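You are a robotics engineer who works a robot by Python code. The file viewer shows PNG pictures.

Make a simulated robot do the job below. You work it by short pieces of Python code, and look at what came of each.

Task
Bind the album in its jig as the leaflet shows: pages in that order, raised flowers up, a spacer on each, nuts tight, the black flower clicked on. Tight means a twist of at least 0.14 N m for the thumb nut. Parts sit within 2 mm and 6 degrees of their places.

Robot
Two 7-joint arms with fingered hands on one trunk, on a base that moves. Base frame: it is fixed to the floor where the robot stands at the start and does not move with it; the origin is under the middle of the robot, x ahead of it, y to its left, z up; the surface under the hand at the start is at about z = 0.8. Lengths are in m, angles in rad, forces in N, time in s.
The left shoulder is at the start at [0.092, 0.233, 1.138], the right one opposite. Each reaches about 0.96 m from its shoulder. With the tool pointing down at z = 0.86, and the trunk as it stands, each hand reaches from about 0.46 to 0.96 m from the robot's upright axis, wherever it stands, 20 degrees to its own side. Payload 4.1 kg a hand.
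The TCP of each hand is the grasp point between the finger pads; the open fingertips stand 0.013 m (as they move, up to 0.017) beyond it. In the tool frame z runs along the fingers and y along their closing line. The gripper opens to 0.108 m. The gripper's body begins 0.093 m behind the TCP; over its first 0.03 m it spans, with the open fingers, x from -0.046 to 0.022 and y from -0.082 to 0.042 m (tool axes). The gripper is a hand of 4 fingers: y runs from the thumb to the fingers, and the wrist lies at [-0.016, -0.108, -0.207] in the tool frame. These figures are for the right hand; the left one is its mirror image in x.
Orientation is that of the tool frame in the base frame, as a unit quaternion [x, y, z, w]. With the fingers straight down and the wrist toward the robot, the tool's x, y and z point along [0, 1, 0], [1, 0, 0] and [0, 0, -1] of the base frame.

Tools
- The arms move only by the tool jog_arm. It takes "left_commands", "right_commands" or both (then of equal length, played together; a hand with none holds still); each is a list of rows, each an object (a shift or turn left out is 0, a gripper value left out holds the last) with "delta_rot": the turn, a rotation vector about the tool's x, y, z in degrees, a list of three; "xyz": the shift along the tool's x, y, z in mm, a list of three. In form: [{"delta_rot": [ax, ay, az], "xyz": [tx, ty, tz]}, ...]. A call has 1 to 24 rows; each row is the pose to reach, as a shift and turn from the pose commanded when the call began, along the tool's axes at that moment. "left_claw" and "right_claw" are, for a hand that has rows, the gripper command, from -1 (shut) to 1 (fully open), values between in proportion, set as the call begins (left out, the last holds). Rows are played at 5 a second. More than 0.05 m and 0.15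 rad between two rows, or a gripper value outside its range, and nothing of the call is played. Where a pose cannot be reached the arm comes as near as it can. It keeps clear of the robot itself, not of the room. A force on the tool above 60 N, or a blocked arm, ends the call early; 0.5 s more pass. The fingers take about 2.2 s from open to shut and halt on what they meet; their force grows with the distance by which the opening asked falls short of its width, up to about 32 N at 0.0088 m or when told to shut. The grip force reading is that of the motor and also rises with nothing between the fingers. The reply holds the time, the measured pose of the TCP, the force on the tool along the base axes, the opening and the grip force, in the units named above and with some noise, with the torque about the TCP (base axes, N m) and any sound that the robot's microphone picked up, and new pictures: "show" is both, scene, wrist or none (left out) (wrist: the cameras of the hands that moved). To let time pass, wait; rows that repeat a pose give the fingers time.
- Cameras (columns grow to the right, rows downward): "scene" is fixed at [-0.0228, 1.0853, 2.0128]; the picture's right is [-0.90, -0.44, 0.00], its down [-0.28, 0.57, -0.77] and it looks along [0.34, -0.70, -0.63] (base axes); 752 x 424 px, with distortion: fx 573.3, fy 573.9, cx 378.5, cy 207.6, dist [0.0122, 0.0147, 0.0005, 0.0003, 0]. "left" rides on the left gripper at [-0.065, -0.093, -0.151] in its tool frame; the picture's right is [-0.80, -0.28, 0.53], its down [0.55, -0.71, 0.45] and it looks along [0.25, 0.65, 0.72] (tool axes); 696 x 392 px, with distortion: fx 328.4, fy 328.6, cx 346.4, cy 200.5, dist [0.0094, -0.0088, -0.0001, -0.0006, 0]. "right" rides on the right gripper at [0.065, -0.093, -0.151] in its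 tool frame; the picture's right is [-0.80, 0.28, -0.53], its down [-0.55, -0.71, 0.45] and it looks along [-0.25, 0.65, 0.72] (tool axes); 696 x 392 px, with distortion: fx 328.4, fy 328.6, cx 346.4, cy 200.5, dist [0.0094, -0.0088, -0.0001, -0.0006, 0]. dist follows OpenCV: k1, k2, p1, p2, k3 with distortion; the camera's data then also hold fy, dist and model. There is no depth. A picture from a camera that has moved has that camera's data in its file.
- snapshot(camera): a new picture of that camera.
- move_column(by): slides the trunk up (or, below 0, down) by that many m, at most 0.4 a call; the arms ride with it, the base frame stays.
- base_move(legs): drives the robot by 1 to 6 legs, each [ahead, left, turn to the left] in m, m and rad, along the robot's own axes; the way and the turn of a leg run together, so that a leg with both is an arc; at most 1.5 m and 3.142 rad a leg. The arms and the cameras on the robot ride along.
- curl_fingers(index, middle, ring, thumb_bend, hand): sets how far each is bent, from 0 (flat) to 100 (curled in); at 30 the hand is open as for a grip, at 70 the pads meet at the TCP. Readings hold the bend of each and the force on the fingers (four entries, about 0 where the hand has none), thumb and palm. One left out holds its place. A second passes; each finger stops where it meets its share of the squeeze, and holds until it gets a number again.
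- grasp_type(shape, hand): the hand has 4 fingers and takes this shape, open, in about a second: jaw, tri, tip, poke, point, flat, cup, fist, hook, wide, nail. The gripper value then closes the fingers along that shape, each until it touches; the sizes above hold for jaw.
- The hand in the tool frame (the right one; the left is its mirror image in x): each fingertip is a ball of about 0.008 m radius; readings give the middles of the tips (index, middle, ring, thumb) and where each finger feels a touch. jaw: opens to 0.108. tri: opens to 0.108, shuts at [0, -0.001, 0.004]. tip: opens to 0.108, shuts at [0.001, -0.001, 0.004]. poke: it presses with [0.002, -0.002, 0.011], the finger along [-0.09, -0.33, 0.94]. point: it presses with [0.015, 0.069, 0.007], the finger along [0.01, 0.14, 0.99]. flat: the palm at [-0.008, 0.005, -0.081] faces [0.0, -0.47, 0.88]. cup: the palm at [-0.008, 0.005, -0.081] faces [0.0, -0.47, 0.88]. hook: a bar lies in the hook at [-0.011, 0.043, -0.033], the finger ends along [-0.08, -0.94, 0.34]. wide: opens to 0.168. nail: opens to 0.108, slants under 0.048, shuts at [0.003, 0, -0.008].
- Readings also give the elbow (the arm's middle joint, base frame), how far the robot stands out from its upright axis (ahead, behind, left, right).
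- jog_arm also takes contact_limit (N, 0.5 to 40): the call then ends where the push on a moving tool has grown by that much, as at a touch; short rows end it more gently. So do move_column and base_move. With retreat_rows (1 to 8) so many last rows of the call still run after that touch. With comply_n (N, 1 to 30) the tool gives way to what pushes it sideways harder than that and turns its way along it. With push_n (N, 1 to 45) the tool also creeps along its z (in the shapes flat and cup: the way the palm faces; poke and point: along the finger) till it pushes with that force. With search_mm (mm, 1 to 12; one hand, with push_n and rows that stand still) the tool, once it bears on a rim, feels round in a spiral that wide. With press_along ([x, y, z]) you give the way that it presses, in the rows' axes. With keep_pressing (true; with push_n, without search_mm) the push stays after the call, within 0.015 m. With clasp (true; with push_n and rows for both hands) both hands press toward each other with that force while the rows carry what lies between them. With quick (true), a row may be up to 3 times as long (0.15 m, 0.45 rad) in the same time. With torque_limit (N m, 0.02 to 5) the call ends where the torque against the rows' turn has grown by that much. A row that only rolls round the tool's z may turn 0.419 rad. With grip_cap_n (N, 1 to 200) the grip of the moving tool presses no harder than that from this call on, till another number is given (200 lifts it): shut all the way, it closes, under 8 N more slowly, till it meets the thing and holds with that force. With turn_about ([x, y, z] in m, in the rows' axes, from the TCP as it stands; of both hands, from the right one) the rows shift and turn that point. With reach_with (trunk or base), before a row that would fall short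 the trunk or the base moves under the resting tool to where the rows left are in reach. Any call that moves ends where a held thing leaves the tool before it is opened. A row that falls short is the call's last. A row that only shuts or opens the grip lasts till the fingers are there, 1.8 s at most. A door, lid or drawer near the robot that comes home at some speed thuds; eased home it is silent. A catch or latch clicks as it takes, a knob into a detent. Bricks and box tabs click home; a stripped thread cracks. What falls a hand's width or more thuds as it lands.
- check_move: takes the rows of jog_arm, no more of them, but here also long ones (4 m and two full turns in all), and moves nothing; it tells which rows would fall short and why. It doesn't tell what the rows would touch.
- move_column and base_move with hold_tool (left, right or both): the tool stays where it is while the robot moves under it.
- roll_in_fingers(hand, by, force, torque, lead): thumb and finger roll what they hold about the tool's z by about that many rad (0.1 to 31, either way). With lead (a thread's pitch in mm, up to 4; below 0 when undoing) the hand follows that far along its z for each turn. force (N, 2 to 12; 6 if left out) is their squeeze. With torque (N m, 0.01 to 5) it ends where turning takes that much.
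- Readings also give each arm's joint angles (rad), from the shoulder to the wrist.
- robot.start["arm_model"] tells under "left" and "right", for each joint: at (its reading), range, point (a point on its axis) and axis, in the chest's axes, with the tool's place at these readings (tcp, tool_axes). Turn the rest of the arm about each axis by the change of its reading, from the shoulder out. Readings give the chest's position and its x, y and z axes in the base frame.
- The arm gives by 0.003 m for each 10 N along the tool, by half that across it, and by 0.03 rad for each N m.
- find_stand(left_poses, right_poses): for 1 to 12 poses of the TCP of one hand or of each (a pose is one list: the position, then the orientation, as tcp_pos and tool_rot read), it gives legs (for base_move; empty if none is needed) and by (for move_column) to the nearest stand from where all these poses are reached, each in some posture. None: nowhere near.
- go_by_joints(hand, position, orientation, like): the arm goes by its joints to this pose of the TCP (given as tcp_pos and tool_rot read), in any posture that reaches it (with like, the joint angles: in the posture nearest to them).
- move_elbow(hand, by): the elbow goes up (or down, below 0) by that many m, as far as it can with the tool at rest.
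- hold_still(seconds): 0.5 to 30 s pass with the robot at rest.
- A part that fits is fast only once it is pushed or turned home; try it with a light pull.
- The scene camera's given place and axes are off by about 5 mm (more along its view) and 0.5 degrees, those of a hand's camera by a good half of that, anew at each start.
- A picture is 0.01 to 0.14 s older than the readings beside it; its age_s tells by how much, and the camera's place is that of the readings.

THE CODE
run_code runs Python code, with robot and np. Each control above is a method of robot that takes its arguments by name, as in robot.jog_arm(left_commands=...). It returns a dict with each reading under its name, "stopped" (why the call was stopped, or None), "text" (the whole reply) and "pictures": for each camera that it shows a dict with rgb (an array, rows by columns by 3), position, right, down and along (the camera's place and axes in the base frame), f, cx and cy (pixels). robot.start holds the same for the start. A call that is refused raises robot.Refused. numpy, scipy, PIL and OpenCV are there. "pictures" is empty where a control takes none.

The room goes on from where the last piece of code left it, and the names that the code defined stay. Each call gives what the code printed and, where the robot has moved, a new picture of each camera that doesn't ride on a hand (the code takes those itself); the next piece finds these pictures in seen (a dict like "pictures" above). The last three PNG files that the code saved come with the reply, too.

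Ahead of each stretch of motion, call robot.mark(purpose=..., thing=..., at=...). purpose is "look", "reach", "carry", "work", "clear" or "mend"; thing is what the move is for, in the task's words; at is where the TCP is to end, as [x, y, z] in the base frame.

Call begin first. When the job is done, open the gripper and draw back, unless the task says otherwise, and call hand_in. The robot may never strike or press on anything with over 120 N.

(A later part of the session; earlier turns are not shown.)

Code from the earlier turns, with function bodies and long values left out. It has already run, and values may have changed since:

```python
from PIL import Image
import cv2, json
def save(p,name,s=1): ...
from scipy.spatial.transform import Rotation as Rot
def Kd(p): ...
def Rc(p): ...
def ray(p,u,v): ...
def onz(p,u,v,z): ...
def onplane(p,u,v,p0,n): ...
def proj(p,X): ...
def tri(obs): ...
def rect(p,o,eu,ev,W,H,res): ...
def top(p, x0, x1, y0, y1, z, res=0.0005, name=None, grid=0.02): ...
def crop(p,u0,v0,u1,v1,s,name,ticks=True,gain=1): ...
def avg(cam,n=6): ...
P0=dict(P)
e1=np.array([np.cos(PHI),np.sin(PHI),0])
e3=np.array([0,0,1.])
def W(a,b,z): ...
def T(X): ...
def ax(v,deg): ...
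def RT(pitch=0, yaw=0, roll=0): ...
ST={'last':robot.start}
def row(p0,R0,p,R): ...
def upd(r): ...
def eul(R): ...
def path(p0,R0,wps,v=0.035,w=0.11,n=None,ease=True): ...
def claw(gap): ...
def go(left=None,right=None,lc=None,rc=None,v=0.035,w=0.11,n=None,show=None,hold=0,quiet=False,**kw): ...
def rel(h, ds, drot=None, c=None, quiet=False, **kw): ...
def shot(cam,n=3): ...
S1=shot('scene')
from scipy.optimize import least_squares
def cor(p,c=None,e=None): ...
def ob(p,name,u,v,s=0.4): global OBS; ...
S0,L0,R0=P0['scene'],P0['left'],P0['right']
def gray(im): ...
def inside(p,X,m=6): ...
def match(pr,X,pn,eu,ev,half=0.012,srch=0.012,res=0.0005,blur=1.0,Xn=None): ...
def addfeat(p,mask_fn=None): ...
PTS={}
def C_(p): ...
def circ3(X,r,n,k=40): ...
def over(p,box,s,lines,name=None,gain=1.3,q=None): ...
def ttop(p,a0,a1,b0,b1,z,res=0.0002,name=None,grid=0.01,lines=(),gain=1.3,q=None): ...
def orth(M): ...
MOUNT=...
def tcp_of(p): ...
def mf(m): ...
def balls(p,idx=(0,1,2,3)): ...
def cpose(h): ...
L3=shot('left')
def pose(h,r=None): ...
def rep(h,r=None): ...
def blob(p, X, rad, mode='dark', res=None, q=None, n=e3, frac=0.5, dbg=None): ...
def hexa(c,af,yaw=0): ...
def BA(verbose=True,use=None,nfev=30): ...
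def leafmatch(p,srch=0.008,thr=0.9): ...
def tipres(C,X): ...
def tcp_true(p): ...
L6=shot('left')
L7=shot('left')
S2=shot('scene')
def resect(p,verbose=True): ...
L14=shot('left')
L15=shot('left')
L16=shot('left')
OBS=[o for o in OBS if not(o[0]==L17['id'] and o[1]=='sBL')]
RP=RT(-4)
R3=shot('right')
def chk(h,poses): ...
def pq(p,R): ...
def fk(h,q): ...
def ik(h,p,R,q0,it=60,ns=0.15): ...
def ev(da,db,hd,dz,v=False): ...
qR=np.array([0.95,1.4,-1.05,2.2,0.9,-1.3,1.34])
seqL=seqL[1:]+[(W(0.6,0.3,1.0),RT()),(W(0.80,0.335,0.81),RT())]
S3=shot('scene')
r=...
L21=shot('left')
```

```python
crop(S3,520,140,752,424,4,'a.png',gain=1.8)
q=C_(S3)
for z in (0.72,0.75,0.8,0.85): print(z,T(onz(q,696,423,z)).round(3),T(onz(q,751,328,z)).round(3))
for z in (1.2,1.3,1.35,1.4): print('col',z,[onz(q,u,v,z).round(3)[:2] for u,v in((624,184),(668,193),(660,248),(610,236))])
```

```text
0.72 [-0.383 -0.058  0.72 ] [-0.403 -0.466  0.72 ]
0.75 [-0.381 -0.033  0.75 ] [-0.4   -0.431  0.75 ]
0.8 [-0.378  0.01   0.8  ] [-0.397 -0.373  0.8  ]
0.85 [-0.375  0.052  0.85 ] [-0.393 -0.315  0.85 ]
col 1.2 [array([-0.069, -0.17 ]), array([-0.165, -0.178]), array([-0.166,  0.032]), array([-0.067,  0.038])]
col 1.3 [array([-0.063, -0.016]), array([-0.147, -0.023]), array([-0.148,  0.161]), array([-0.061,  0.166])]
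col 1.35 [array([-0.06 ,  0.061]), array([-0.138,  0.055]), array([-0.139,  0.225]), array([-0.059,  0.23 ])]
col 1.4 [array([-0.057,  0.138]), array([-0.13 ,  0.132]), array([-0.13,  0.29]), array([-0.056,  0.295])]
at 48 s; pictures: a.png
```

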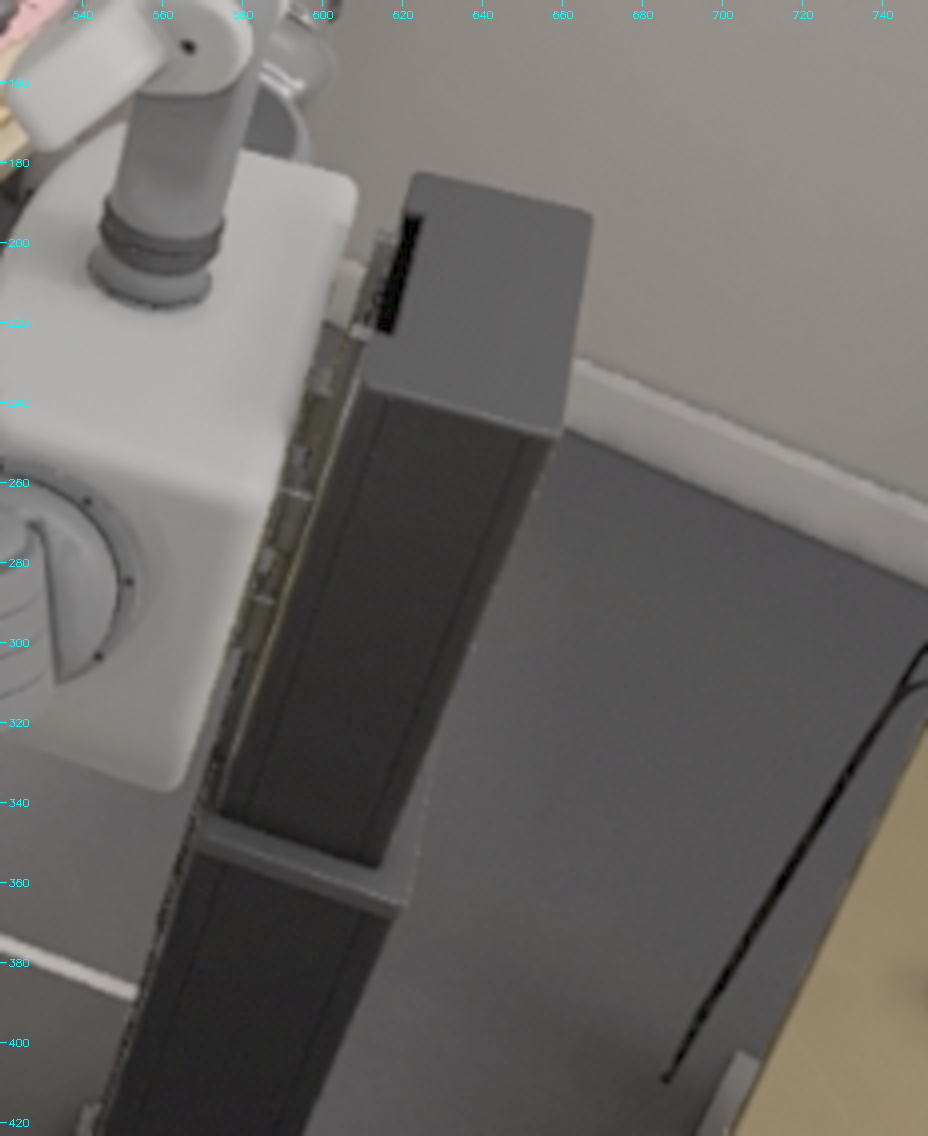

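```python
seqR=[(W(0.50,-0.229,0.90),RT()),(W(0.44,-0.229,0.85),RT()),(W(0.43,-0.229,0.818),RT()),(W(0.635,-0.229,0.818),RT()),(W(0.548,-0.08,0.9),RT(0,15)),(W(0.548,0.045,0.84),RT())]
seqL=[(W(0.748,0.284,1.04),RT(-4)),(W(0.48,0.284,0.908),RT(-4)),(W(0.48,0.284,1.04),RT(-4)),(W(0.53,0.16,1.0),RT(45)),(W(0.47,0.08,0.94),RT(80)),(W(0.46,0.045,0.86),RT(88)),(W(0.42,0.045,0.86),RT(88)),(W(0.6,0.3,1.0),RT()),(W(0.80,0.335,0.81),RT())]
for cfg in [(-0.06,0,-15,0.06),(-0.06,0,-15,0.1),(-0.06,0,-15,0.14),(-0.06,0.06,-15,0.06),(-0.06,0.06,-15,0.1),(-0.06,0.1,-15,0.06),(-0.06,0.1,-15,0.0),(-0.06,0.06,-20,0.06),(-0.06,0.14,-15,0.04),(-0.06,-0.06,-15,0.1)]: ev(*cfg)
```

```text
(-0.06, 0, -15, 0.06) 0.16/4 0.06/4 0.10/4 0.72/4 0.38/4 0.41/6 | 0.74/6 0.13/4 0.08/4 0.17/4 0.62/4 0.64/6 0.61/6 0.45/4 0.87/4
(-0.06, 0, -15, 0.1) 0.21/4 0.14/4 0.19/4 0.79/4 0.43/4 0.43/6 | 0.77/6 0.18/4 0.08/4 0.25/4 0.72/4 0.57/6 0.55/6 0.46/4 0.75/4
(-0.06, 0, -15, 0.14) 0.28/4 0.23/4 0.28/4 0.87/4 0.50/4 0.48/6 | 0.81/6 0.24/4 0.09/4 0.33/4 0.79/6 0.51/6 0.48/6 0.49/4 0.57/4
(-0.06, 0.06, -15, 0.06) 0.18/4 0.09/4 0.12/4 0.73/4 0.34/4 0.43/6 | 0.71/6 0.12/4 0.06/4 0.24/4 0.70/4 0.61/6 0.59/6 0.44/4 0.92/4
(-0.06, 0.06, -15, 0.1) 0.23/4 0.16/4 0.20/4 0.80/4 0.39/4 0.45/6 | 0.74/6 0.17/4 0.06/4 0.31/4 0.76/2 0.55/6 0.53/6 0.45/4 0.81/4
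(-0.06, 0.1, -15, 0.06) 0.21/4 0.12/4 0.15/4 0.75/4 0.33/4 0.46/6 | 0.69/6 0.12/4 0.06/4 0.29/4 0.67/2 0.58/2 0.57/6 0.38/6 0.91/2
(-0.06, 0.1, -15, 0.0) 0.15/4 0.03/4 0.05/4 0.67/4 0.28/4 0.41/4 | 0.64/6 0.07/4 0.09/4 0.21/4 0.63/4 0.60/2 0.61/2 0.30/6 0.96/6
(-0.06, 0.06, -20, 0.06) 0.24/4 0.13/4 0.17/4 0.80/4 0.41/4 0.47/6 | 0.70/6 0.06/4 0.00/4 0.18/4 0.65/4 0.59/6 0.57/6 0.37/4 1.06/4
(-0.06, 0.14, -15, 0.04) 0.23/4 0.13/4 0.16/4 0.75/4 0.31/4 0.42/4 | 0.66/6 0.12/4 0.09/4 0.32/6 0.57/2 0.50/2 0.50/2 0.20/6 0.86/2
(-0.06, -0.06, -15, 0.1) 0.22/4 0.16/4 0.21/4 0.77/6 0.50/4 0.44/6 | 0.81/6 0.22/4 0.13/4 0.22/4 0.67/4 0.59/6 0.55/6 0.50/4 0.61/4
at 48 s; pictures: none, as the robot has not moved
```

```python
robot.mark(purpose='mend',thing='spacer',at=list(W(0.47,-0.24,0.96)))
r=upd(robot.move_column(by=0.10)); print(r['stopped'])
r=upd(robot.base_move(legs=[[-0.0596,0.0083,-0.26]])); print(r['stopped'],r['robot x, y, heading'],r['chest position'],r['stands out']); rep('left'); rep('right')
def chest():
    r=ST['last']; return np.array(r['chest position']),orth(np.array(r['chest axes']).T)
c,Rb=chest(); tg=W(0.46,-0.24,0.96)
q,err,m,pts=ik('right',Rb.T@(tg-c),Rb.T@RT(1),qR); print(q.round(2),err,m.round(2))
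```

```text
None
None [-0.0555, 0.0137, -0.268] [-0.0545, 0.0148, 1.2183] [0.723, 0.289, 0.534, 0.686]
left t 51.2 T [0.6304 0.0957 1.1432] pyr [ 30.11 -15.23  -0.27] F [-0.1 -0.1 -0.1] M [-0.01 -0.01  0.01] gap 0.0 ff [6.4, 5.4, 0.0, 0.1, 11.7, 0.0] stop None
  extra {'left_touch': [[-0.0084, 0.0012, 0.0032], [0.0091, -0.0005, 0.0045], None, [-0.0008, -0.0011, 0.0031]]}
right t 51.2 T [ 0.3037 -0.35    1.033 ] pyr [  0.26 -11.97   0.15] F [-1.1  0.2 -0.3] M [ 0.01 -0.02 -0.03] gap 0.023 ff [0.0, 0.1, 0.0, 0.0, 0.0, 0.0] stop None
  extra {'left_touch': [[-0.0084, 0.0012, 0.0032], [0.0091, -0.0005, 0.0045], None, [-0.0008, -0.0011, 0.0031]]}
[ 0.8   1.26 -1.09  2.5   0.56 -1.39  1.48] 9.637311689883596e-16 [1.95 1.3  1.48 0.02 2.3  0.61 1.52]
at 51 s; pictures: scene
```

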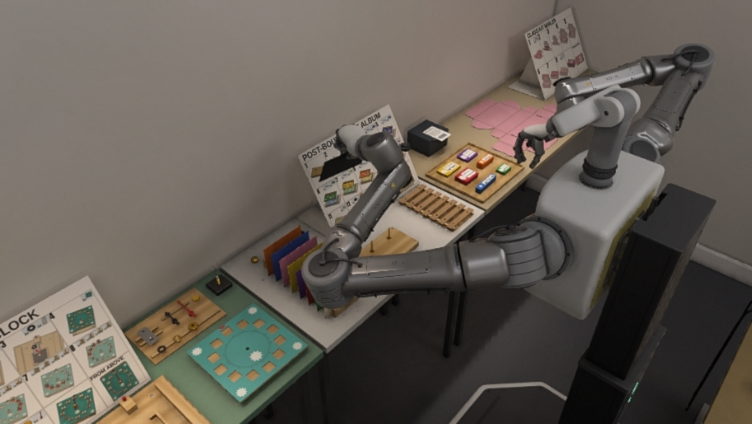

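```python
tg=W(0.48,-0.235,0.94)
q,err,m,pts=ik('right',Rb.T@(tg-c),Rb.T@RT(1),qR); print(q.round(2),err,m.round(2))
robot.mark(purpose='reach',thing='spacer',at=list(W(0.434,-0.229,0.819)))
try:
    r=upd(robot.go_by_joints(hand='right',position=[float(x) for x in tg],orientation=[float(x) for x in Rot.from_matrix(RT(1)).as_quat()],like=[float(x) for x in q])); rep('right'); rep('left'); print(r['right_joint angles'],r['chest position'])
    R4=shot('right'); print(leafmatch(R4,0.02)); save(R4,'a.png',2)
except robot.Refused as e: print('refused',e)
```

```text
[ 0.77  1.2  -1.09  2.42  0.53 -1.38  1.44] 6.791552482793526e-16 [1.93 1.37 1.48 0.1  2.33 0.63 1.56]
right t 55.5 T [ 0.4787 -0.234   0.9395] pyr [0.94 0.21 0.12] F [-1.  -1.1 -0.4] M [ 0.   -0.01  0.03] gap 0.023 ff [0.0, 0.0, 0.1, 0.1, 0.0, 0.0] stop None
  extra {'left_touch': [[-0.0091, 0.0006, 0.0031], [0.0091, -0.0003, 0.0038], None, [-0.0015, -0.0023, 0.0028]]}
left t 55.5 T [0.6279 0.0953 1.1443] pyr [ 30.05 -15.13  -0.23] F [ 0.1  0.1 -0.2] M [-0.01  0.03  0.01] gap 0.0002 ff [6.3, 5.3, 0.1, 0.0, 11.8, 0.0] stop None
  extra {'left_touch': [[-0.0091, 0.0006, 0.0031], [0.0091, -0.0003, 0.0038], None, [-0.0015, -0.0023, 0.0028]]}
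[0.752, 1.187, -1.049, 2.433, 0.532, -1.41, 1.429] [-0.0536, 0.0135, 1.2163]
19
at 56 s; pictures: scene, a.png
```

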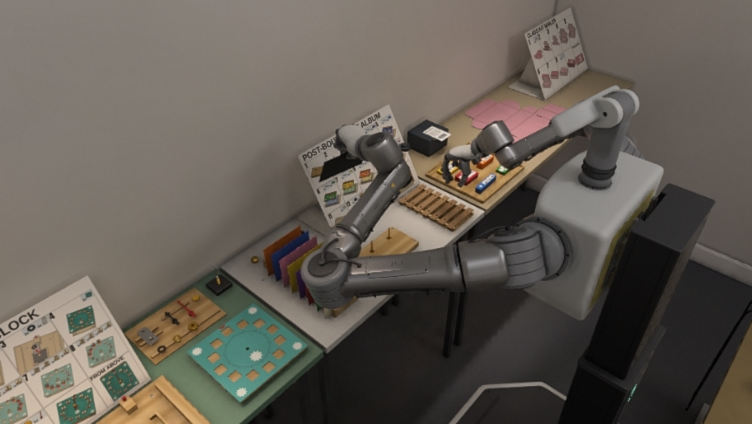

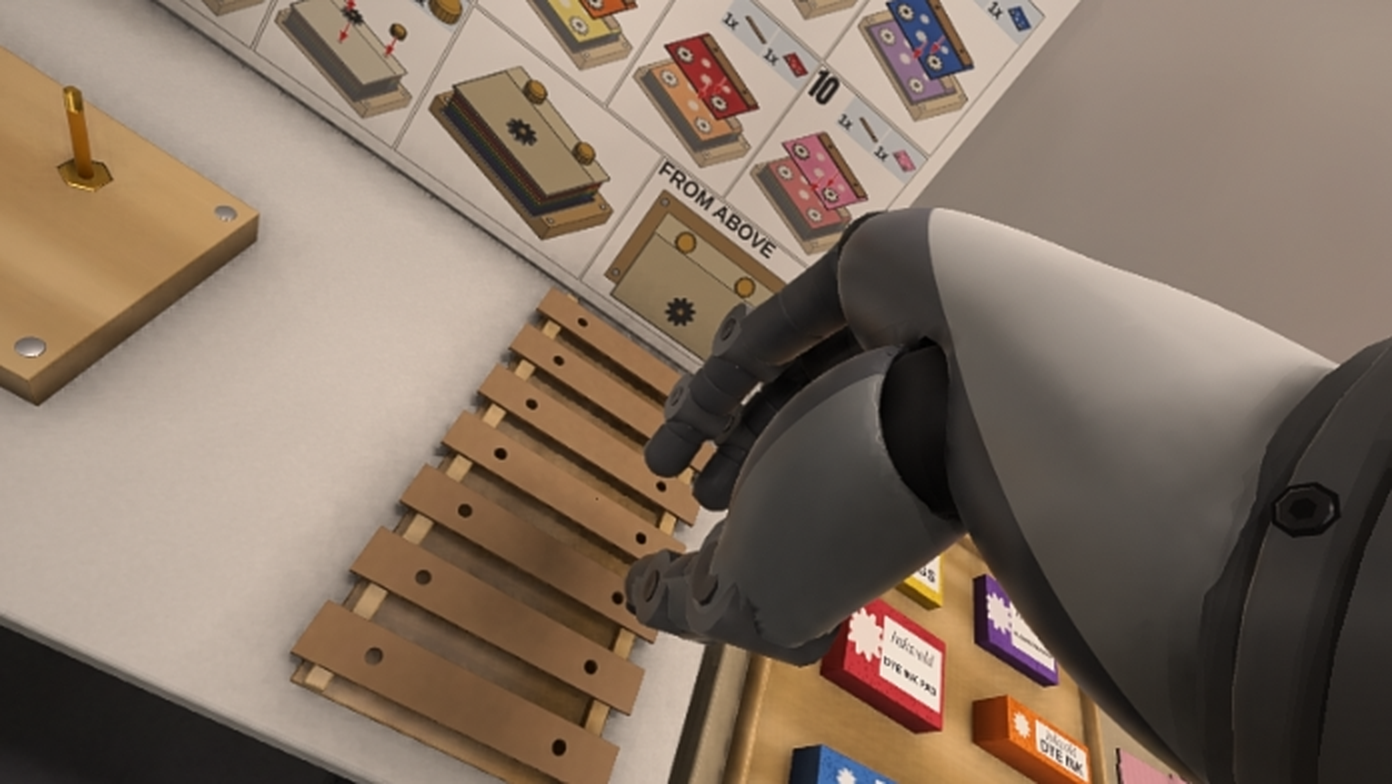

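```python
def visible(p,X):
    # rough mask of the camera's own hand
    u,v=proj(C_(p),X)[0]
    if not(8<u<688 and 8<v<384): return False
    if p['cam']=='left': u=696-u
    poly=np.array([[305,300],[305,275],[315,215],[335,175],[400,115],[440,95],[696,150],[696,392],[585,392],[470,275],[420,340],[380,338]],np.float32)
    return cv2.pointPolygonTest(poly,(float(u),float(v)),True)<-6
SPLEFT=set(range(7))
def marks(p,spacers=True,screws=True):
    k=0
    L_=[('sBR',.007,'blue'),('sFR',.007,'blue'),('sBL',.007,'blue')] if screws else []
    if spacers: L_+=[('sp%d%s'%(i,s),.006,'dark') for i in SPLEFT for s in 'LR']
    for nm,rad,mode in L_:
        if nm not in PTS or not visible(p,PTS[nm]): continue
        b=blob(p,PTS[nm],rad,mode)
        if b is None or np.linalg.norm(b[1]-PTS[nm])>0.004: continue
        if not((0.007<b[2]<0.0100) if mode=='blue' else (0.0052<b[2]<0.0069)): continue
        ob(p,nm,*b[0],0.3); k+=1
    return k
b=blob(R0,W(.4785,-.0365,.821),.007,'blue'); ob(R0,'sFR',*b[0],0.3); PTS['sFR']=b[1]
for p in (R3,R4): print(marks(p),leafmatch(p)); resect(p)
print(chk('right',[(W(0.445,-0.2293,0.87),RT(1)),(W(0.436,-0.2293,0.84),RT(1)),(W(0.43,-0.2293,0.818),RT(1))]))
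r=go(right=[(W(0.445,-0.2293,0.87),RT(0.5)),(W(0.437,-0.2293,0.836),RT(0.5))],v=0.03)
R5=shot('right'); print(leafmatch(R5),marks(R5)); resect(R5); save(R5,'a.png',2)
use={o[0] for o in OBS}-{S1['id'],S2['id'],L3['id'],L6['id'],L7['id'],L14['id'],L15['id'],L16['id'],R0['id']}|{R0['id'],S2['id']}
D=BA(use=use,nfev=12)
```

```text
10 16
resect 25 rms 0.1 [1.3 0.3 0.8] [ 0.01  0.06 -0.03]
11 19
resect 29 rms 0.1 [ 1.2 -1.3  1.5] [ 0.03 -0.03 -0.11]
every row is in reach
right fingertips at the last pose, as now bent (base frame): [[0.378, -0.331, 0.815], [0.372, -0.35, 0.814], [0.341, -0.359, 0.878], [0.337, -0.331, 0.815]]
right t 57.0 T [ 0.439  -0.23    0.8365] pyr [ 0.46 -0.41 -0.35] F [0.7 0.1 0.6] M [-0.02  0.01 -0.01] gap 0.023 ff [0.0, 0.0, 0.0, 0.0, 0.1, 0.1] stop None
  extra {'left_touch': [[-0.0087, 0.0011, 0.0032], [0.0089, -0.0011, 0.0038], None, [-0.0015, -0.0017, 0.0031]]}
6 8
resect 13 rms 0.16 [ 0.8 -0.2  0.9] [ 0.01  0.05 -0.03]
Traceback (most recent call last):
  File "code50", line 27, in <module>
    D=BA(use=use,nfev=12)
  File "code18", line 26, in BA
    s=least_squares(f,x0,loss='soft_l1',f_scale=1.5,x_scale=0.001,max_nfev=nfev)
  File "code18", line 23, in f
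    for fn in EXTRA: r.append(np.atleast_1d(fn(C,{n:X[i] for n,i in ni.items()})))
                                            ~~^^^^^^^^^^^^^^^^^^^^^^^^^^^^^^^^^^
  File "code18", line 52, in <lambda>
    EXTRA[:]=[lambda C,X:[(np.linalg.norm(X['h1']-X['h2'])-0.08)/0.0001,(X['h1'][2]-X['h2'][2])/0.0001]]
                                          ~^^^^^^
KeyError: 'h1'
at 57 s; pictures: scene, a.png
```

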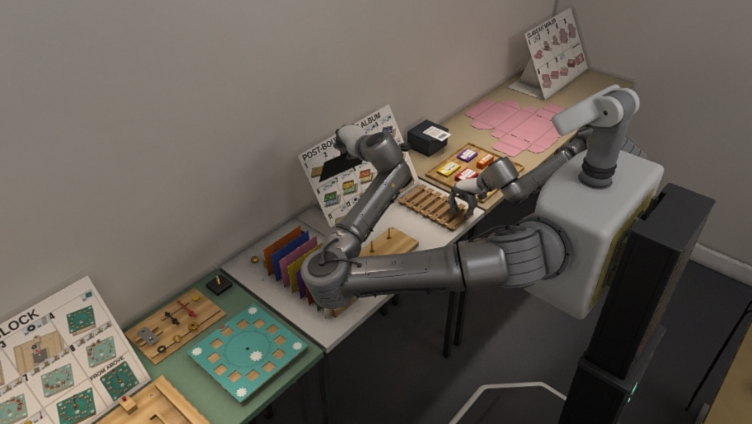

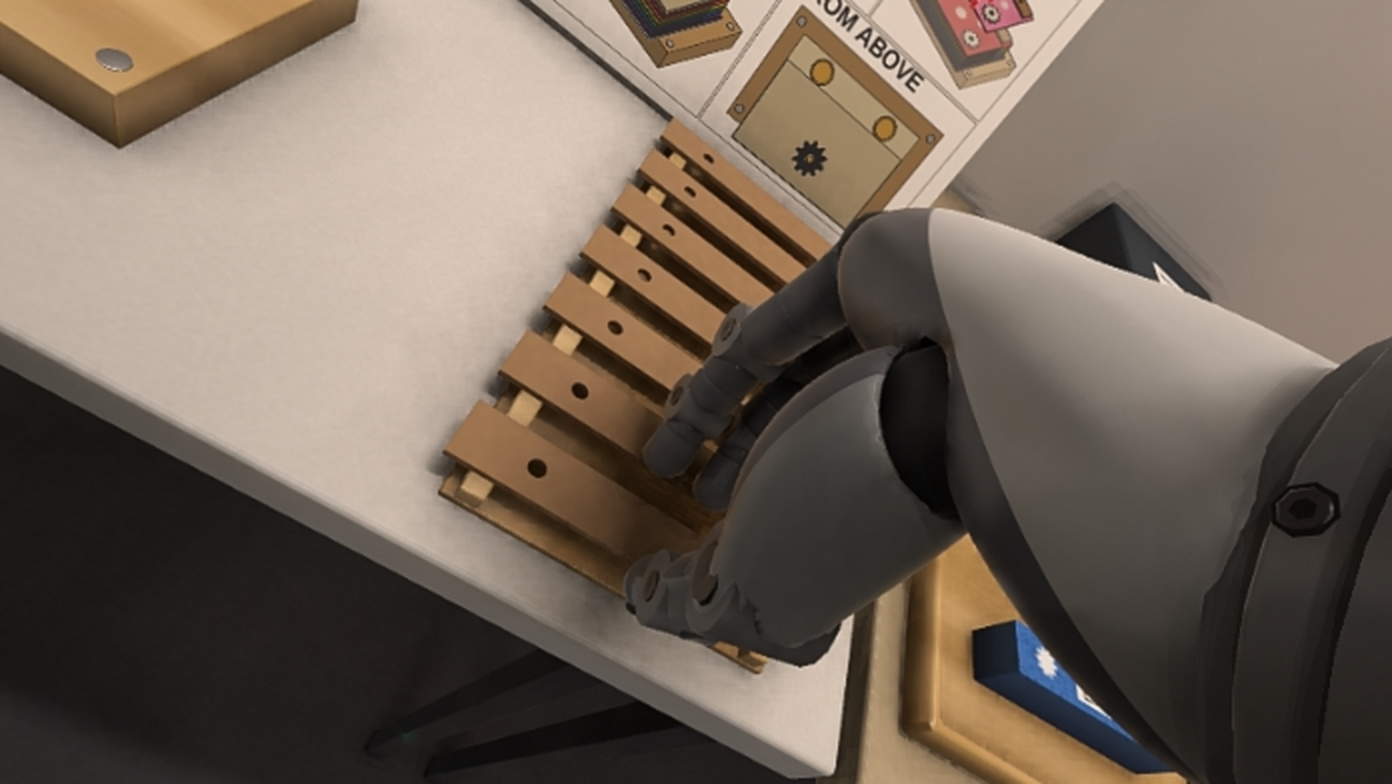

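```python
import time
t0=time.time()
use={o[0] for o in OBS}-{S2['id'],L3['id'],L6['id'],L7['id'],L14['id'],L15['id'],L16['id']}
D=BA(use=use,nfev=12); print(time.time()-t0)
zs=np.mean([PTS['sp%dL'%k][2] for k in range(7)])
c0=T(PTS['sp0L'])
def box(a0,a1,b0,b1,z): return np.array([W(a0,b0,z),W(a1,b0,z),W(a1,b1,z),W(a0,b1,z),W(a0,b0,z)])
lines=[box(c0[0]-.01,c0[0]+.01,c0[1]+.025,c0[1]-.105,zs),(box(c0[0]-.01,c0[0]+.01,c0[1]+.025,c0[1]-.105,zs-.0025),(255,0,0))]
over(R5,(205,180,375,320),8,lines+balls(R5,idx=(0,1,3)),'a.png')
```

```text
left [-1.37  1.95  4.51] [-0.142  0.081  0.214] sd [0.5  0.52 1.74] [0.112 0.103 0.091]
right [ 0.76  4.41 -4.46] [ 0.009 -0.007 -0.139] sd [0.75 0.72 1.7 ] [0.129 0.12  0.093]
scene [ 0.6  -3.33  5.52] [-0.557 -0.151  0.026] sd [3.98 4.38 3.72] [0.135 0.126 0.129]
3 left 27 0.14 [0.2 0.2 0.8] [-0.04 -0.04 -0.01]
1 left 30 0.34 [ 0.4 -0.1 -0.5] [0.02 0.01 0.08]
2 right 54 0.11 [-0.1 -0.2  0. ] [-0.    0.    0.01]
4 scene 30 0.11  
5 left 9 0.13 [ 0.6 -0.1 -0.4] [ 0.01 -0.01  0.02]
7 left 18 0.22 [-0.7  0.4  1.2] [0.01 0.02 0.04]
8 left 13 0.12 [-0.3 -0.4 -0.6] [ 0.01 -0.02 -0.06]
11 left 21 0.04 [ 0.1 -0.2 -0.6] [-0.    0.   -0.05]
13 left 9 0.2 [-0.  -0.1  0.1] [-0.02  0.02 -0.02]
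19 left 24 0.16 [ 0.1 -0.1 -0.2] [-0.01 -0.01  0.06]
23 left 29 0.07 [-1.4  1.2  0.8] [0.03 0.01 0.03]
25 left 1 0.06 [0.6 1.1 0.2] [ 0.    0.03 -0.  ]
24 right 56 0.04 [-0.2  0.1  0.2] [ 0.01 -0.01  0.  ]
28 right 26 0.06 [1.1 0.4 0.6] [ 0.    0.05 -0.03]
31 right 30 0.07 [ 1.  -1.3  1.2] [ 0.02 -0.03 -0.1 ]
32 right 14 0.09 [ 0.5 -0.2  0.7] [ 0.    0.04 -0.03]
flower [0.7843 0.1639 0.8082]; h1 [0.5481 0.0853 0.8204]; h2 [0.5478 0.0053 0.8204]; leafBL [0.6657 0.1143 0.8058]; pAbase [0.7088 0.1723 0.8107]; pAtop [0.7106 0.1733 0.8481]; sBL [0.568  0.1272 0.8209]; sBR [ 0.5678 -0.0366  0.8208]; sFR [ 0.4779 -0.0367  0.8208]; sp0L [ 0.441  -0.1893  0.8155]; sp0R [ 0.4408 -0.2691  0.8155]; sp1L [ 0.4739 -0.1893  0.8155]; sp1R [ 0.4737 -0.2691  0.8156]; sp2L [ 0.5067 -0.1893  0.8159]; sp3L [ 0.5394 -0.1894  0.816 ]; sp4L [ 0.5724 -0.1893  0.816 ]; sp5L [ 0.6054 -0.1893  0.8159]; sp6L [ 0.6384 -0.1894  0.8158]; speck [0.598  0.1435 0.8002]; 
17.28767466545105
at 57 s; pictures: a.png
```

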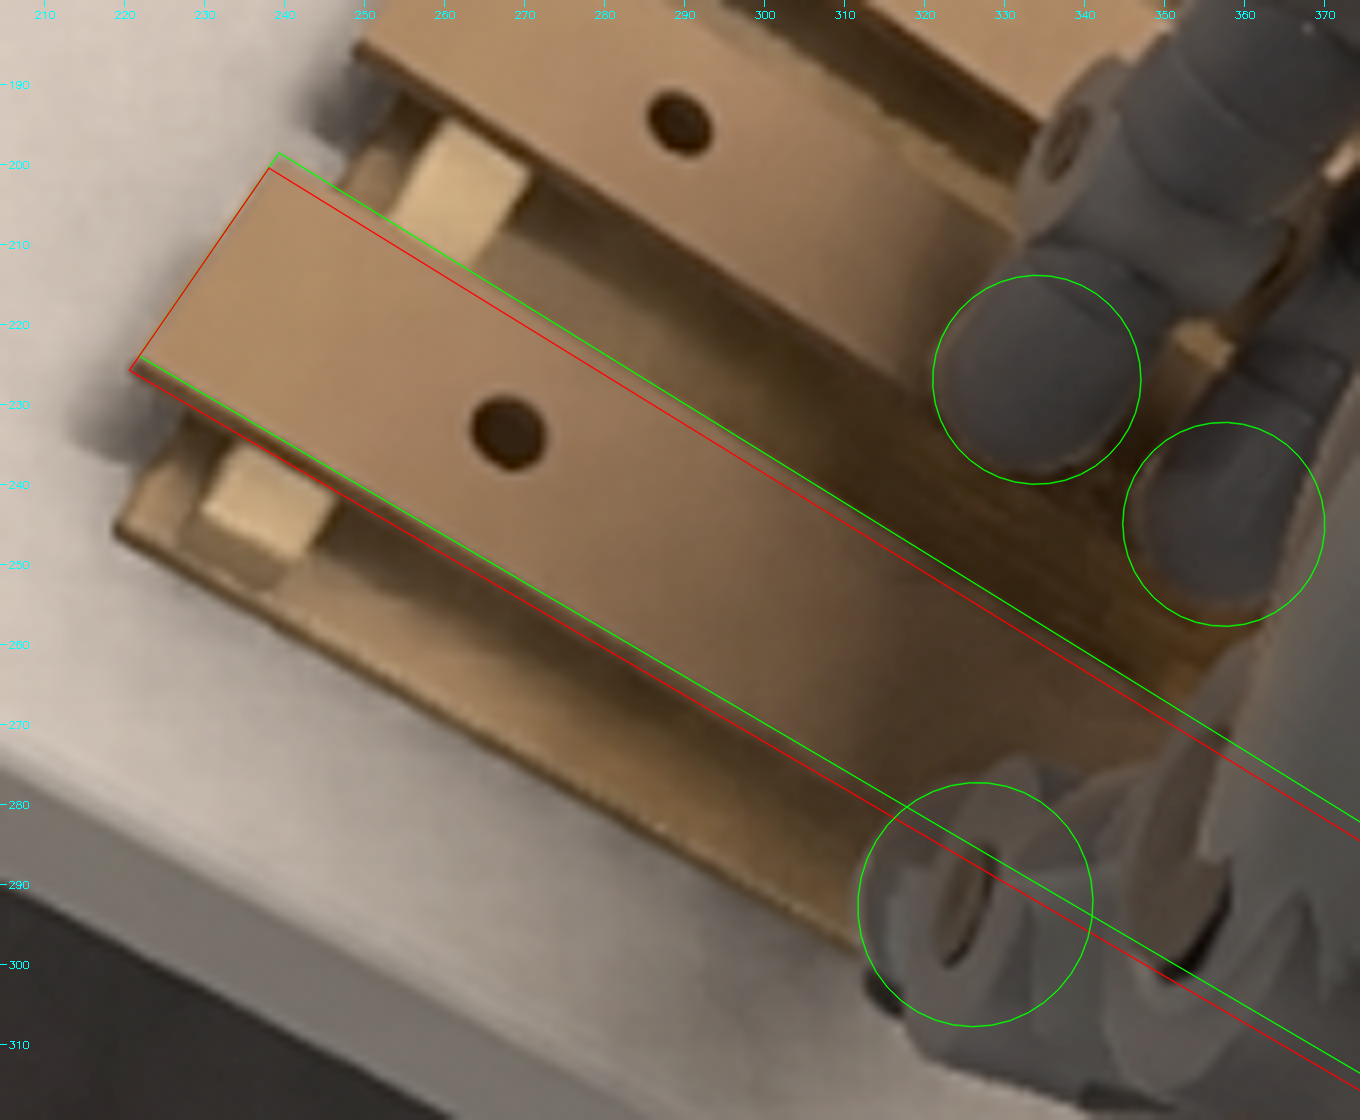

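```python
tp=T(tcp_true(R5)[0]); print(tp)
c0=T((PTS['sp0L']+PTS['sp0R'])/2)
d1=np.array([c0[0]+0.0156-0.0192,c0[1],0.8232])-tp
rows=[d1*[1,1,0.5],d1,d1,d1+[-0.003,0,0],d1+[-0.0058,0,0],d1+[-0.0058,0,0]]
r=rel('right',rows)
R6=shot('right'); leafmatch(R6); SPLEFT.discard(0); marks(R6); resect(R6); print(T(tcp_true(R6)[0]))
b=blob(R6,PTS['sp0L']-e1*0.004,0.007); print(T(b[1]))
over(R6,(205,180,375,320),7,lines+balls(R6,idx=(0,1,3)),'a.png')
```

```text
[ 0.43940515 -0.23001218  0.83701468]
right t 58.7 T [ 0.4299 -0.2306  0.8228] pyr [ 0.65 -0.45 -0.24] F [-1.  -0.5  0.1] M [0.01 0.01 0.02] gap 0.0245 ff [0.1, 0.1, 0.1, 0.0, 0.0, 0.0] stop None
  extra {'left_touch': [[-0.0092, 0.0014, 0.0029], [0.0092, -0.0002, 0.0049], None, [-0.0012, -0.0024, 0.0033]]}
resect 9 rms 0.07 [1.2 0.1 0.3] [-0.02  0.02  0.02]
[ 0.43111257 -0.23038315  0.82316055]
[ 0.43224097 -0.1902318   0.81552768]
at 59 s; pictures: scene, a.png
```

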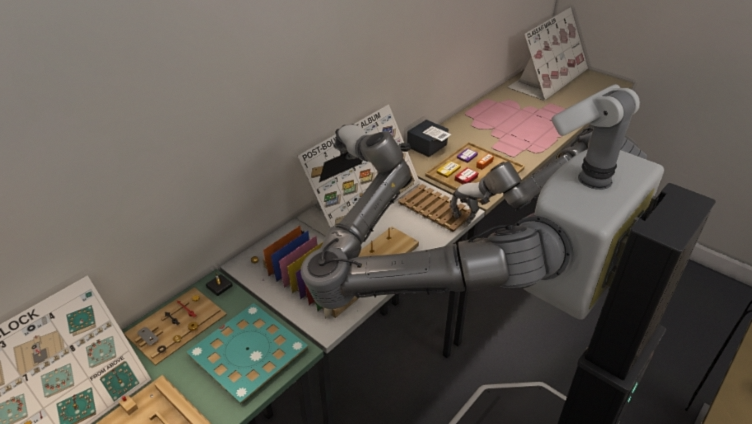

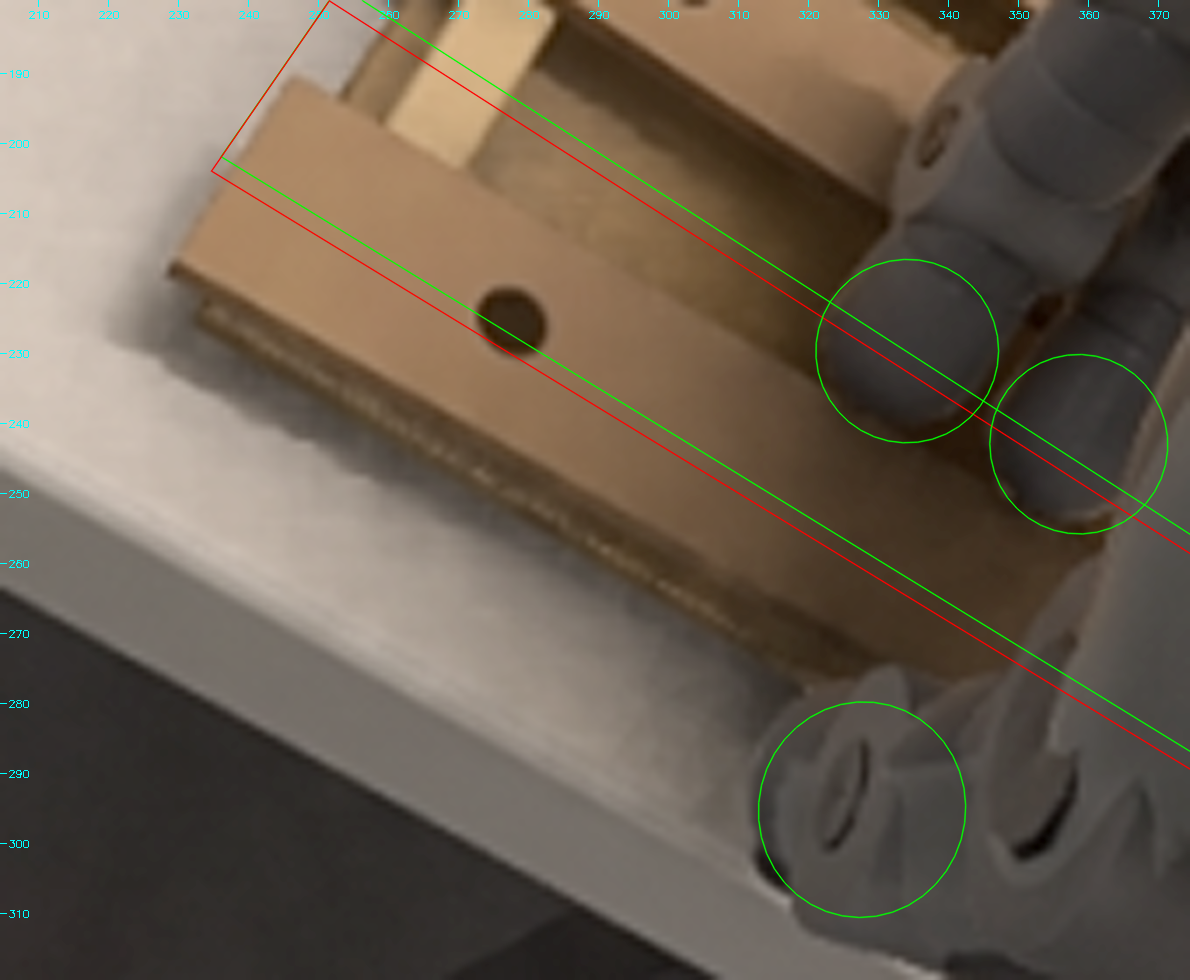

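```python
r=rel('right',[(0.0035,0.0005,-0.0005),(0.0038,0.0008,-0.0046),(0.0038,0.0008,-0.0046)])
R7=shot('right'); leafmatch(R7); marks(R7); resect(R7); print(T(tcp_true(R7)[0]))
r=rel('right',[(0,0,0)]*4,c=-1,grip_cap_n=8); print(r['right_fingertips'])
R8=shot('right')
Image.fromarray(np.vstack([crop(R7,205,170,385,320,6,None,gain=1.3),crop(R8,205,170,385,320,6,None,gain=1.3)])).save('a.png')
```

```text
right t 59.8 T [ 0.4316 -0.2297  0.8178] pyr [ 0.61 -0.36 -0.26] F [0.6 0.2 0.5] M [-0.01 -0.03 -0.03] gap 0.0245 ff [0.0, 0.5, 0.0, 0.0, 0.0, 0.0] stop None
  extra {'left_touch': [[-0.0085, 0.0013, 0.0032], [0.0092, 0.0002, 0.0036], None, [-0.0006, -0.0022, 0.0035]], 'right_touch': [None, [-0.0107, 0.0331, 0.0038], None, None]}
resect 4 rms 0.16 [-0.3  0.4  1.8] [-0.06 -0.04 -0.02]
[ 0.43153584 -0.22931621  0.8197644 ]
right t 61.3 T [ 0.4315 -0.2298  0.8177] pyr [ 0.56 -0.36 -0.25] F [-0.1 -0.   0.2] M [ 0.03 -0.02 -0.01] gap 0.0165 ff [3.8, 3.5, 0.1, 0.0, 7.3, 0.1] stop None
  extra {'left_touch': [[-0.0091, 0.0016, 0.0032], [0.0094, -0.0001, 0.0041], None, [-0.0016, -0.0017, 0.0031]], 'right_touch': [[0.0084, 0.0102, 0.0037], [-0.01, 0.0095, 0.0033], None, [0.0003, -0.0104, 0.0038]]}
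[[0.0093, 0.0152, 0.0038], [-0.0092, 0.0151, 0.0044], [-0.0278, -0.0075, -0.0665], [0.0006, -0.0161, 0.0031]]
at 61 s; pictures: scene, a.png
```

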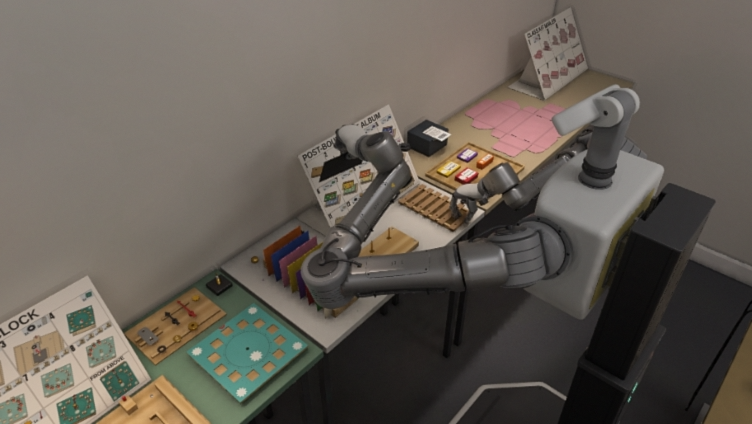

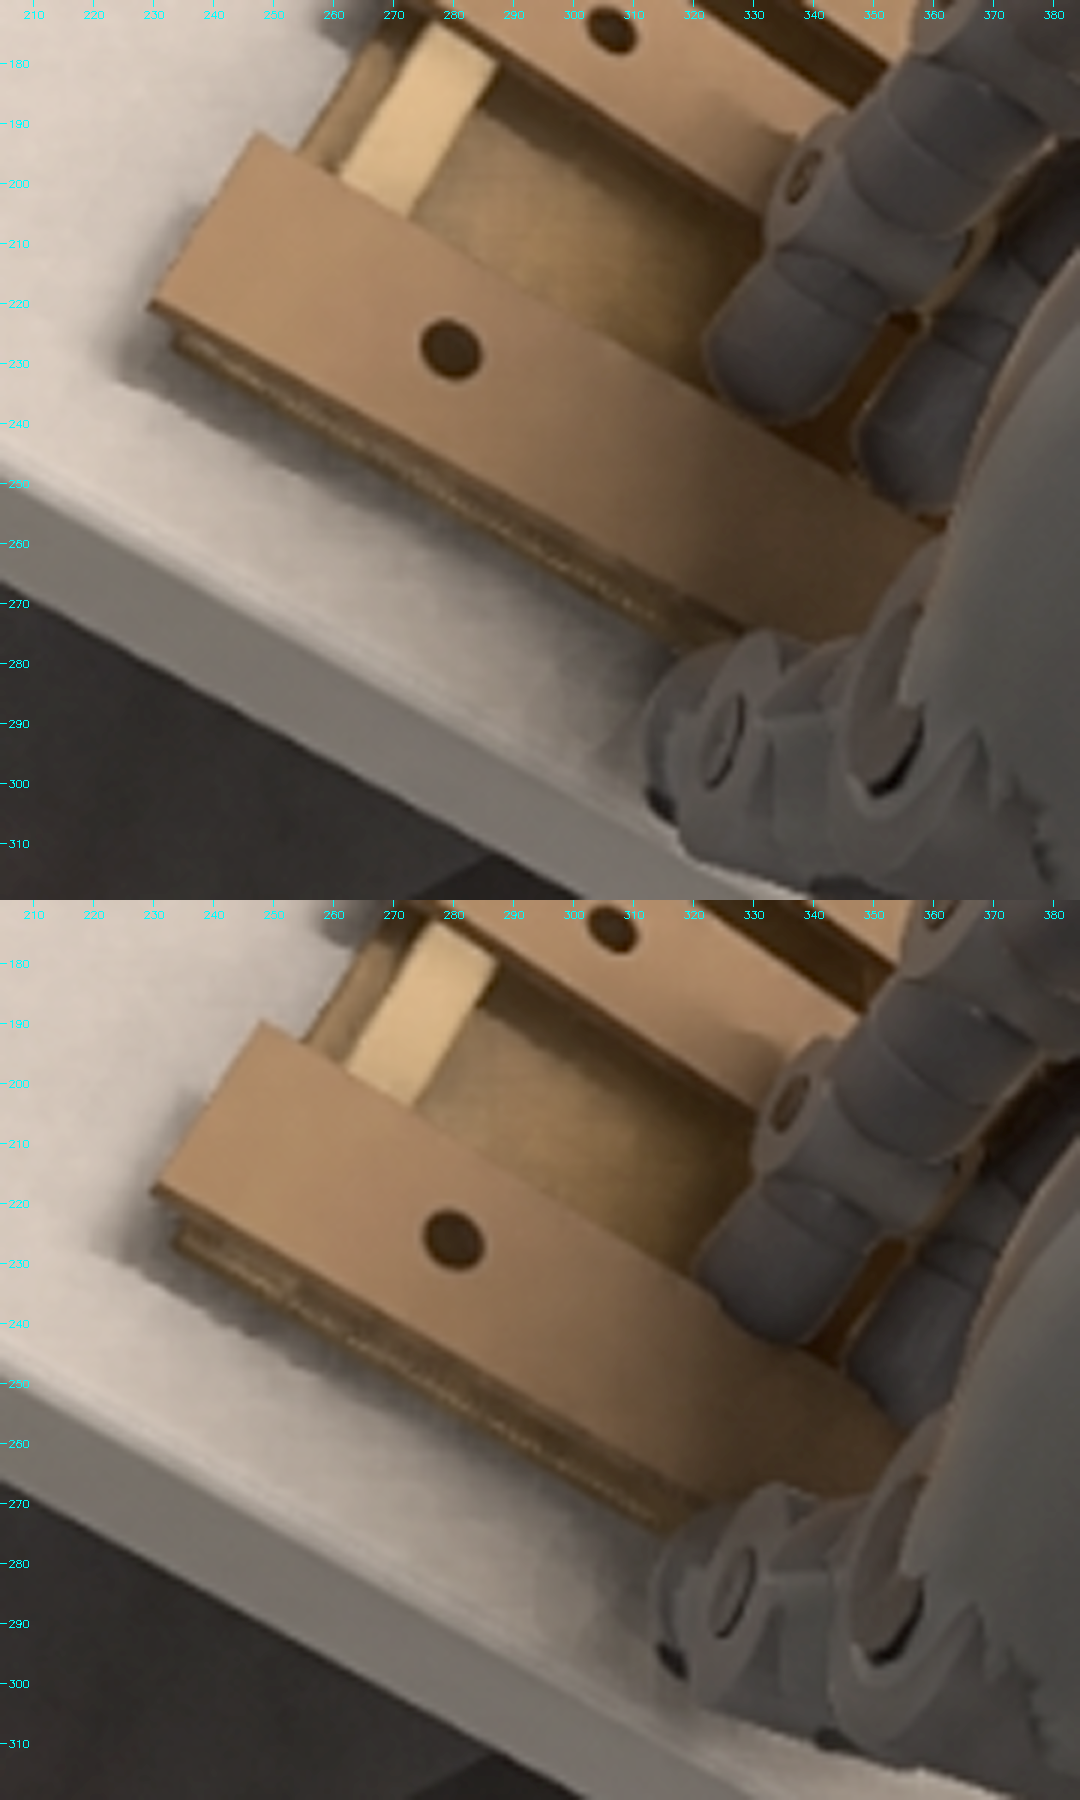

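```python
def fake(h,p,R):
    t,M=MOUNT[h]; A=M@R.T
    q=dict(P0[h]); q['position']=p+R@t; q['right'],q['down'],q['along']=A; q['id']=-1; return cor(q)
PT1=W(0.5481,0.0853,0.861); PT2=W(0.5478,0.0053,0.861)
for a_,b_,z_,pt,yw in [(0.548,-0.105,0.90,0,0),(0.548,-0.105,0.90,0,15),(0.56,-0.105,0.89,0,25),(0.548,-0.105,0.88,0,25),(0.58,-0.105,0.89,0,30),(0.56,-0.10,0.89,0,35),(0.58,-0.08,0.89,0,45)]:
    q=fake('right',W(a_,b_,z_),RT(pt,yw)); print((a_,b_,z_,pt,yw),T(q['position']).round(3),proj(q,[PT1,PT2,W(.56,.118,.865),W(.56,-.028,.865),W(.45,.118,.87),W(.45,-.028,.87)]).round(0).tolist())
for k in (1,2,3):
    for p in (R6,R7,R8): 
        b=blob(p,PTS['sp%dL'%k],0.006,q=C_(R7) if p is R8 else None); print(k,T(b[1]).round(4),end=' ')
    print()
```

```text
(0.548, -0.105, 0.9, 0, 0) [ 0.449 -0.042  1.053] [[7.0, 97.0], [153.0, 184.0], [-37.0, 41.0], [218.0, 198.0], [-10000.0, -10000.0], [70.0, 390.0]]
(0.548, -0.105, 0.9, 0, 15) [ 0.436 -0.07   1.053] [[93.0, 64.0], [188.0, 157.0], [73.0, 16.0], [241.0, 182.0], [-10000.0, -10000.0], [61.0, 308.0]]
(0.56, -0.105, 0.89, 0, 25) [ 0.444 -0.09   1.043] [[127.0, 45.0], [200.0, 143.0], [118.0, 0.0], [249.0, 175.0], [-140.0, -4.0], [32.0, 266.0]]
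(0.548, -0.105, 0.88, 0, 25) [ 0.432 -0.09   1.033] [[148.0, 31.0], [220.0, 128.0], [138.0, -13.0], [269.0, 160.0], [-112.0, -26.0], [66.0, 242.0]]
(0.58, -0.105, 0.89, 0, 30) [ 0.463 -0.1    1.043] [[120.0, 43.0], [182.0, 145.0], [117.0, -1.0], [230.0, 180.0], [-10000.0, -10000.0], [-26.0, 261.0]]
(0.56, -0.1, 0.89, 0, 35) [ 0.443 -0.105  1.043] [[180.0, 47.0], [229.0, 140.0], [180.0, 10.0], [269.0, 175.0], [-38.0, -23.0], [57.0, 224.0]]
(0.58, -0.08, 0.89, 0, 45) [ 0.466 -0.105  1.043] [[203.0, 66.0], [233.0, 161.0], [210.0, 31.0], [267.0, 202.0], [5.0, -18.0], [27.0, 227.0]]
1 [ 0.4738 -0.1892  0.8155] 1 [ 0.4741 -0.1894  0.8155] 1 [ 0.4741 -0.1894  0.8155] 
2 [ 0.5066 -0.1893  0.8159] 2 [ 0.5048 -0.1891  0.8159] 2 [ 0.5048 -0.1891  0.8159] 
3 [ 0.5395 -0.1893  0.816 ] 3 [ 0.5378 -0.189   0.816 ] 3 [ 0.5378 -0.189   0.816 ]
at 61 s; pictures: none, as the robot has not moved
```

```python
PTS['sp1L']=PTS['sp1L']+e1*0.002; SPLEFT.discard(1)
L22=shot('left',6)
crop(L22,230,165,530,375,5,'a.png',gain=2.2)
```

```text
at 61 s; pictures: a.png
```

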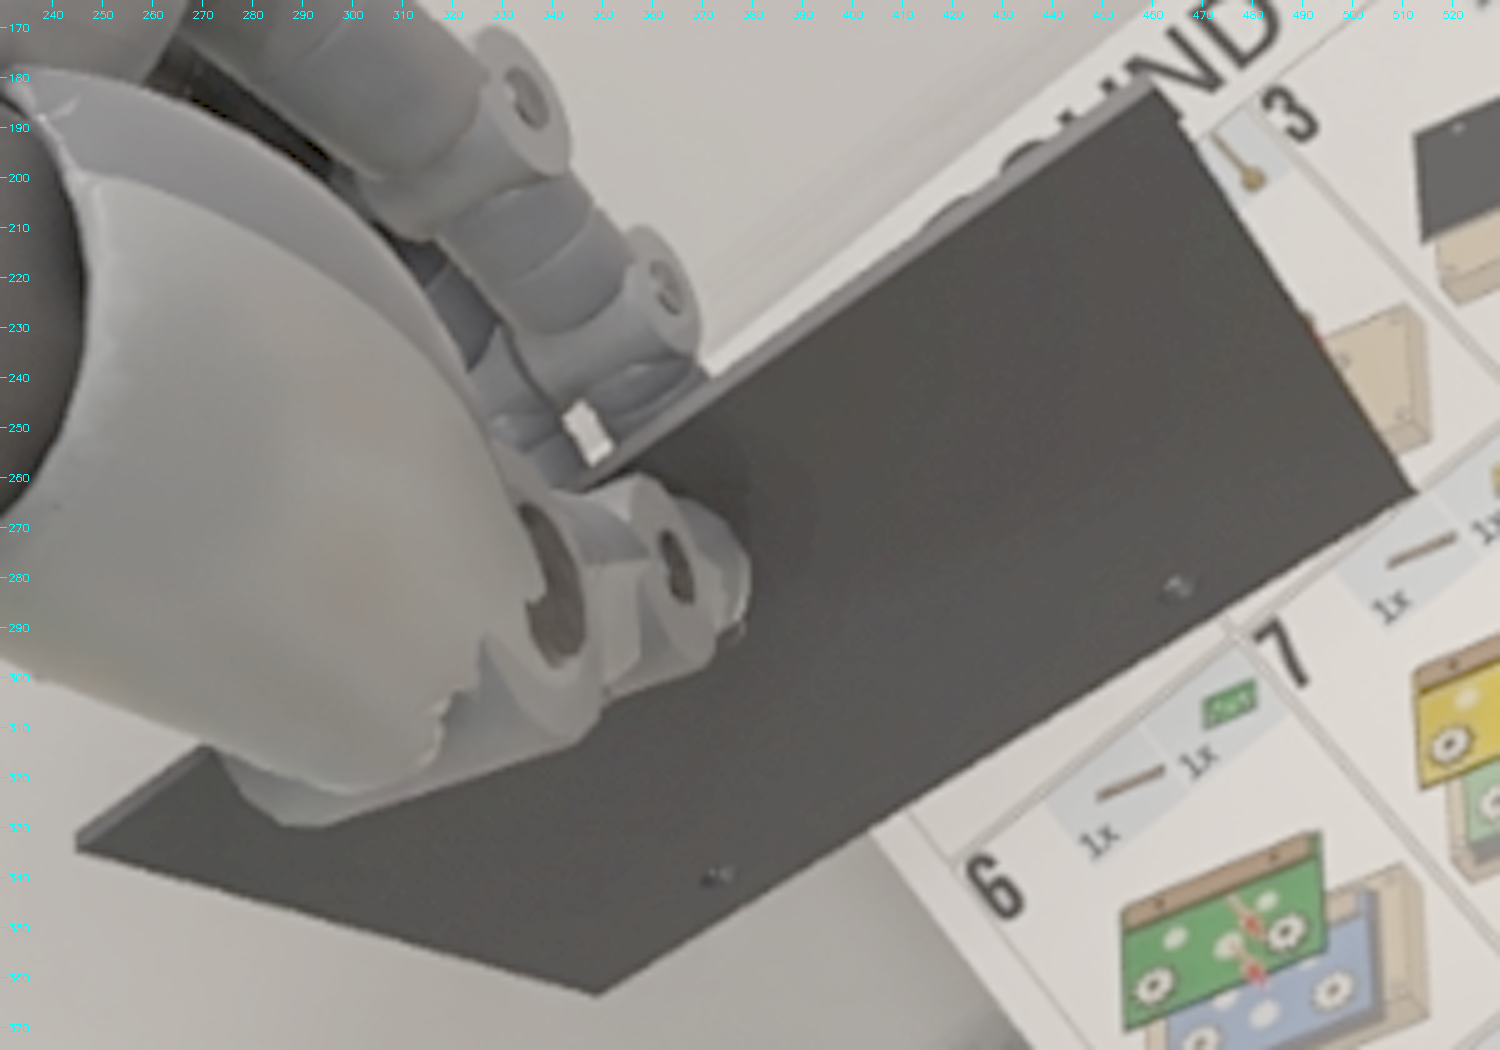

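```python
def toolcam(h): return fake(h,np.zeros(3),np.eye(3))
QL=toolcam('left'); QR=toolcam('right')
def pagepts(w,d,e):  # width, depth, hole to far edge ; underside
    return np.array([[-w/2,0,e-d],[-w/2,0,e],[w/2,0,e],[w/2,0,e-d],[-.04,0,0],[.04,0,0]])
uv=np.array([(459.8,182.3),(512.7,263.2),(349,363.8),(244.7,334.7),(465,282),(373,339.8)])
def f(x): return (proj(QL,pagepts(*x[6:])@Rot.from_rotvec(x[3:6]).as_matrix().T+x[:3])-uv).ravel()
s=least_squares(f,[0,0,.09,0,0,0,.146,.112,.012],x_scale=.001); print(s.x[:3].round(4),np.degrees(s.x[3:6]).round(2),s.x[6:].round(4),f(s.x).round(1))
PG=(s.x[:3].copy(),Rot.from_rotvec(s.x[3:6]).as_matrix()); DIM_C=s.x[6:].copy()
print(PG[0]+PG[1]@np.array([0,0.001,-0.088]))
```

```text
[-0.0003 -0.0082  0.0837] [ 4.12 -1.38 -2.8 ] [0.146  0.1068 0.0139] [-0.  -0.  -0.  -0.   0.   0.   0.   0.   0.1  0.1 -0.1 -0.1]
[ 0.00200984 -0.0009756  -0.00394977]
at 61 s; pictures: none, as the robot has not moved
```

```python
PM=(PT1+PT2)/2
def page_tool(o,tilt,PG,yaw=0,roll=0):
    Rp=RT(90-tilt,yaw,roll); R=Rp@PG[1].T
    return o-R@PG[0],R
pt,Rt=page_tool(PM+e3*0.018,2,PG); print(T(pt),eul(Rt))
wl=[(W(0.56,0.10,1.05),RT(55,-8)),(W(0.485,0.065,0.95),RT(84,-1)),(pt,Rt)]
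WATCH=(W(0.548,-0.108,0.897),RT(0,15))
wr=[(W(0.434,-0.2297,0.84),RT(0.5)),(W(0.47,-0.19,0.88),RT(0,4)),WATCH]
print(chk('left',wl)[:200]); print(chk('right',wr)[:200])
```

```text
[0.46399742 0.04333246 0.88409413] [92.15  1.38  2.8 ]
every row is in reach
left fingertips at the last pose, as now bent (base frame): [[0.461, -0.089, 0.888], [0.466, -0.071, 0.889], [0.398, -0.036, 0.876], [0.463, -0.08, 0.876]]
every row is in reach
right fingertips at the last pose, as now bent (base frame): [[0.518, -0.238, 0.894], [0.519, -0.256, 0.894], [0.496, -0.274, 0.965], [0.487, -0.247, 0.895]]
at 61 s; pictures: scene
```

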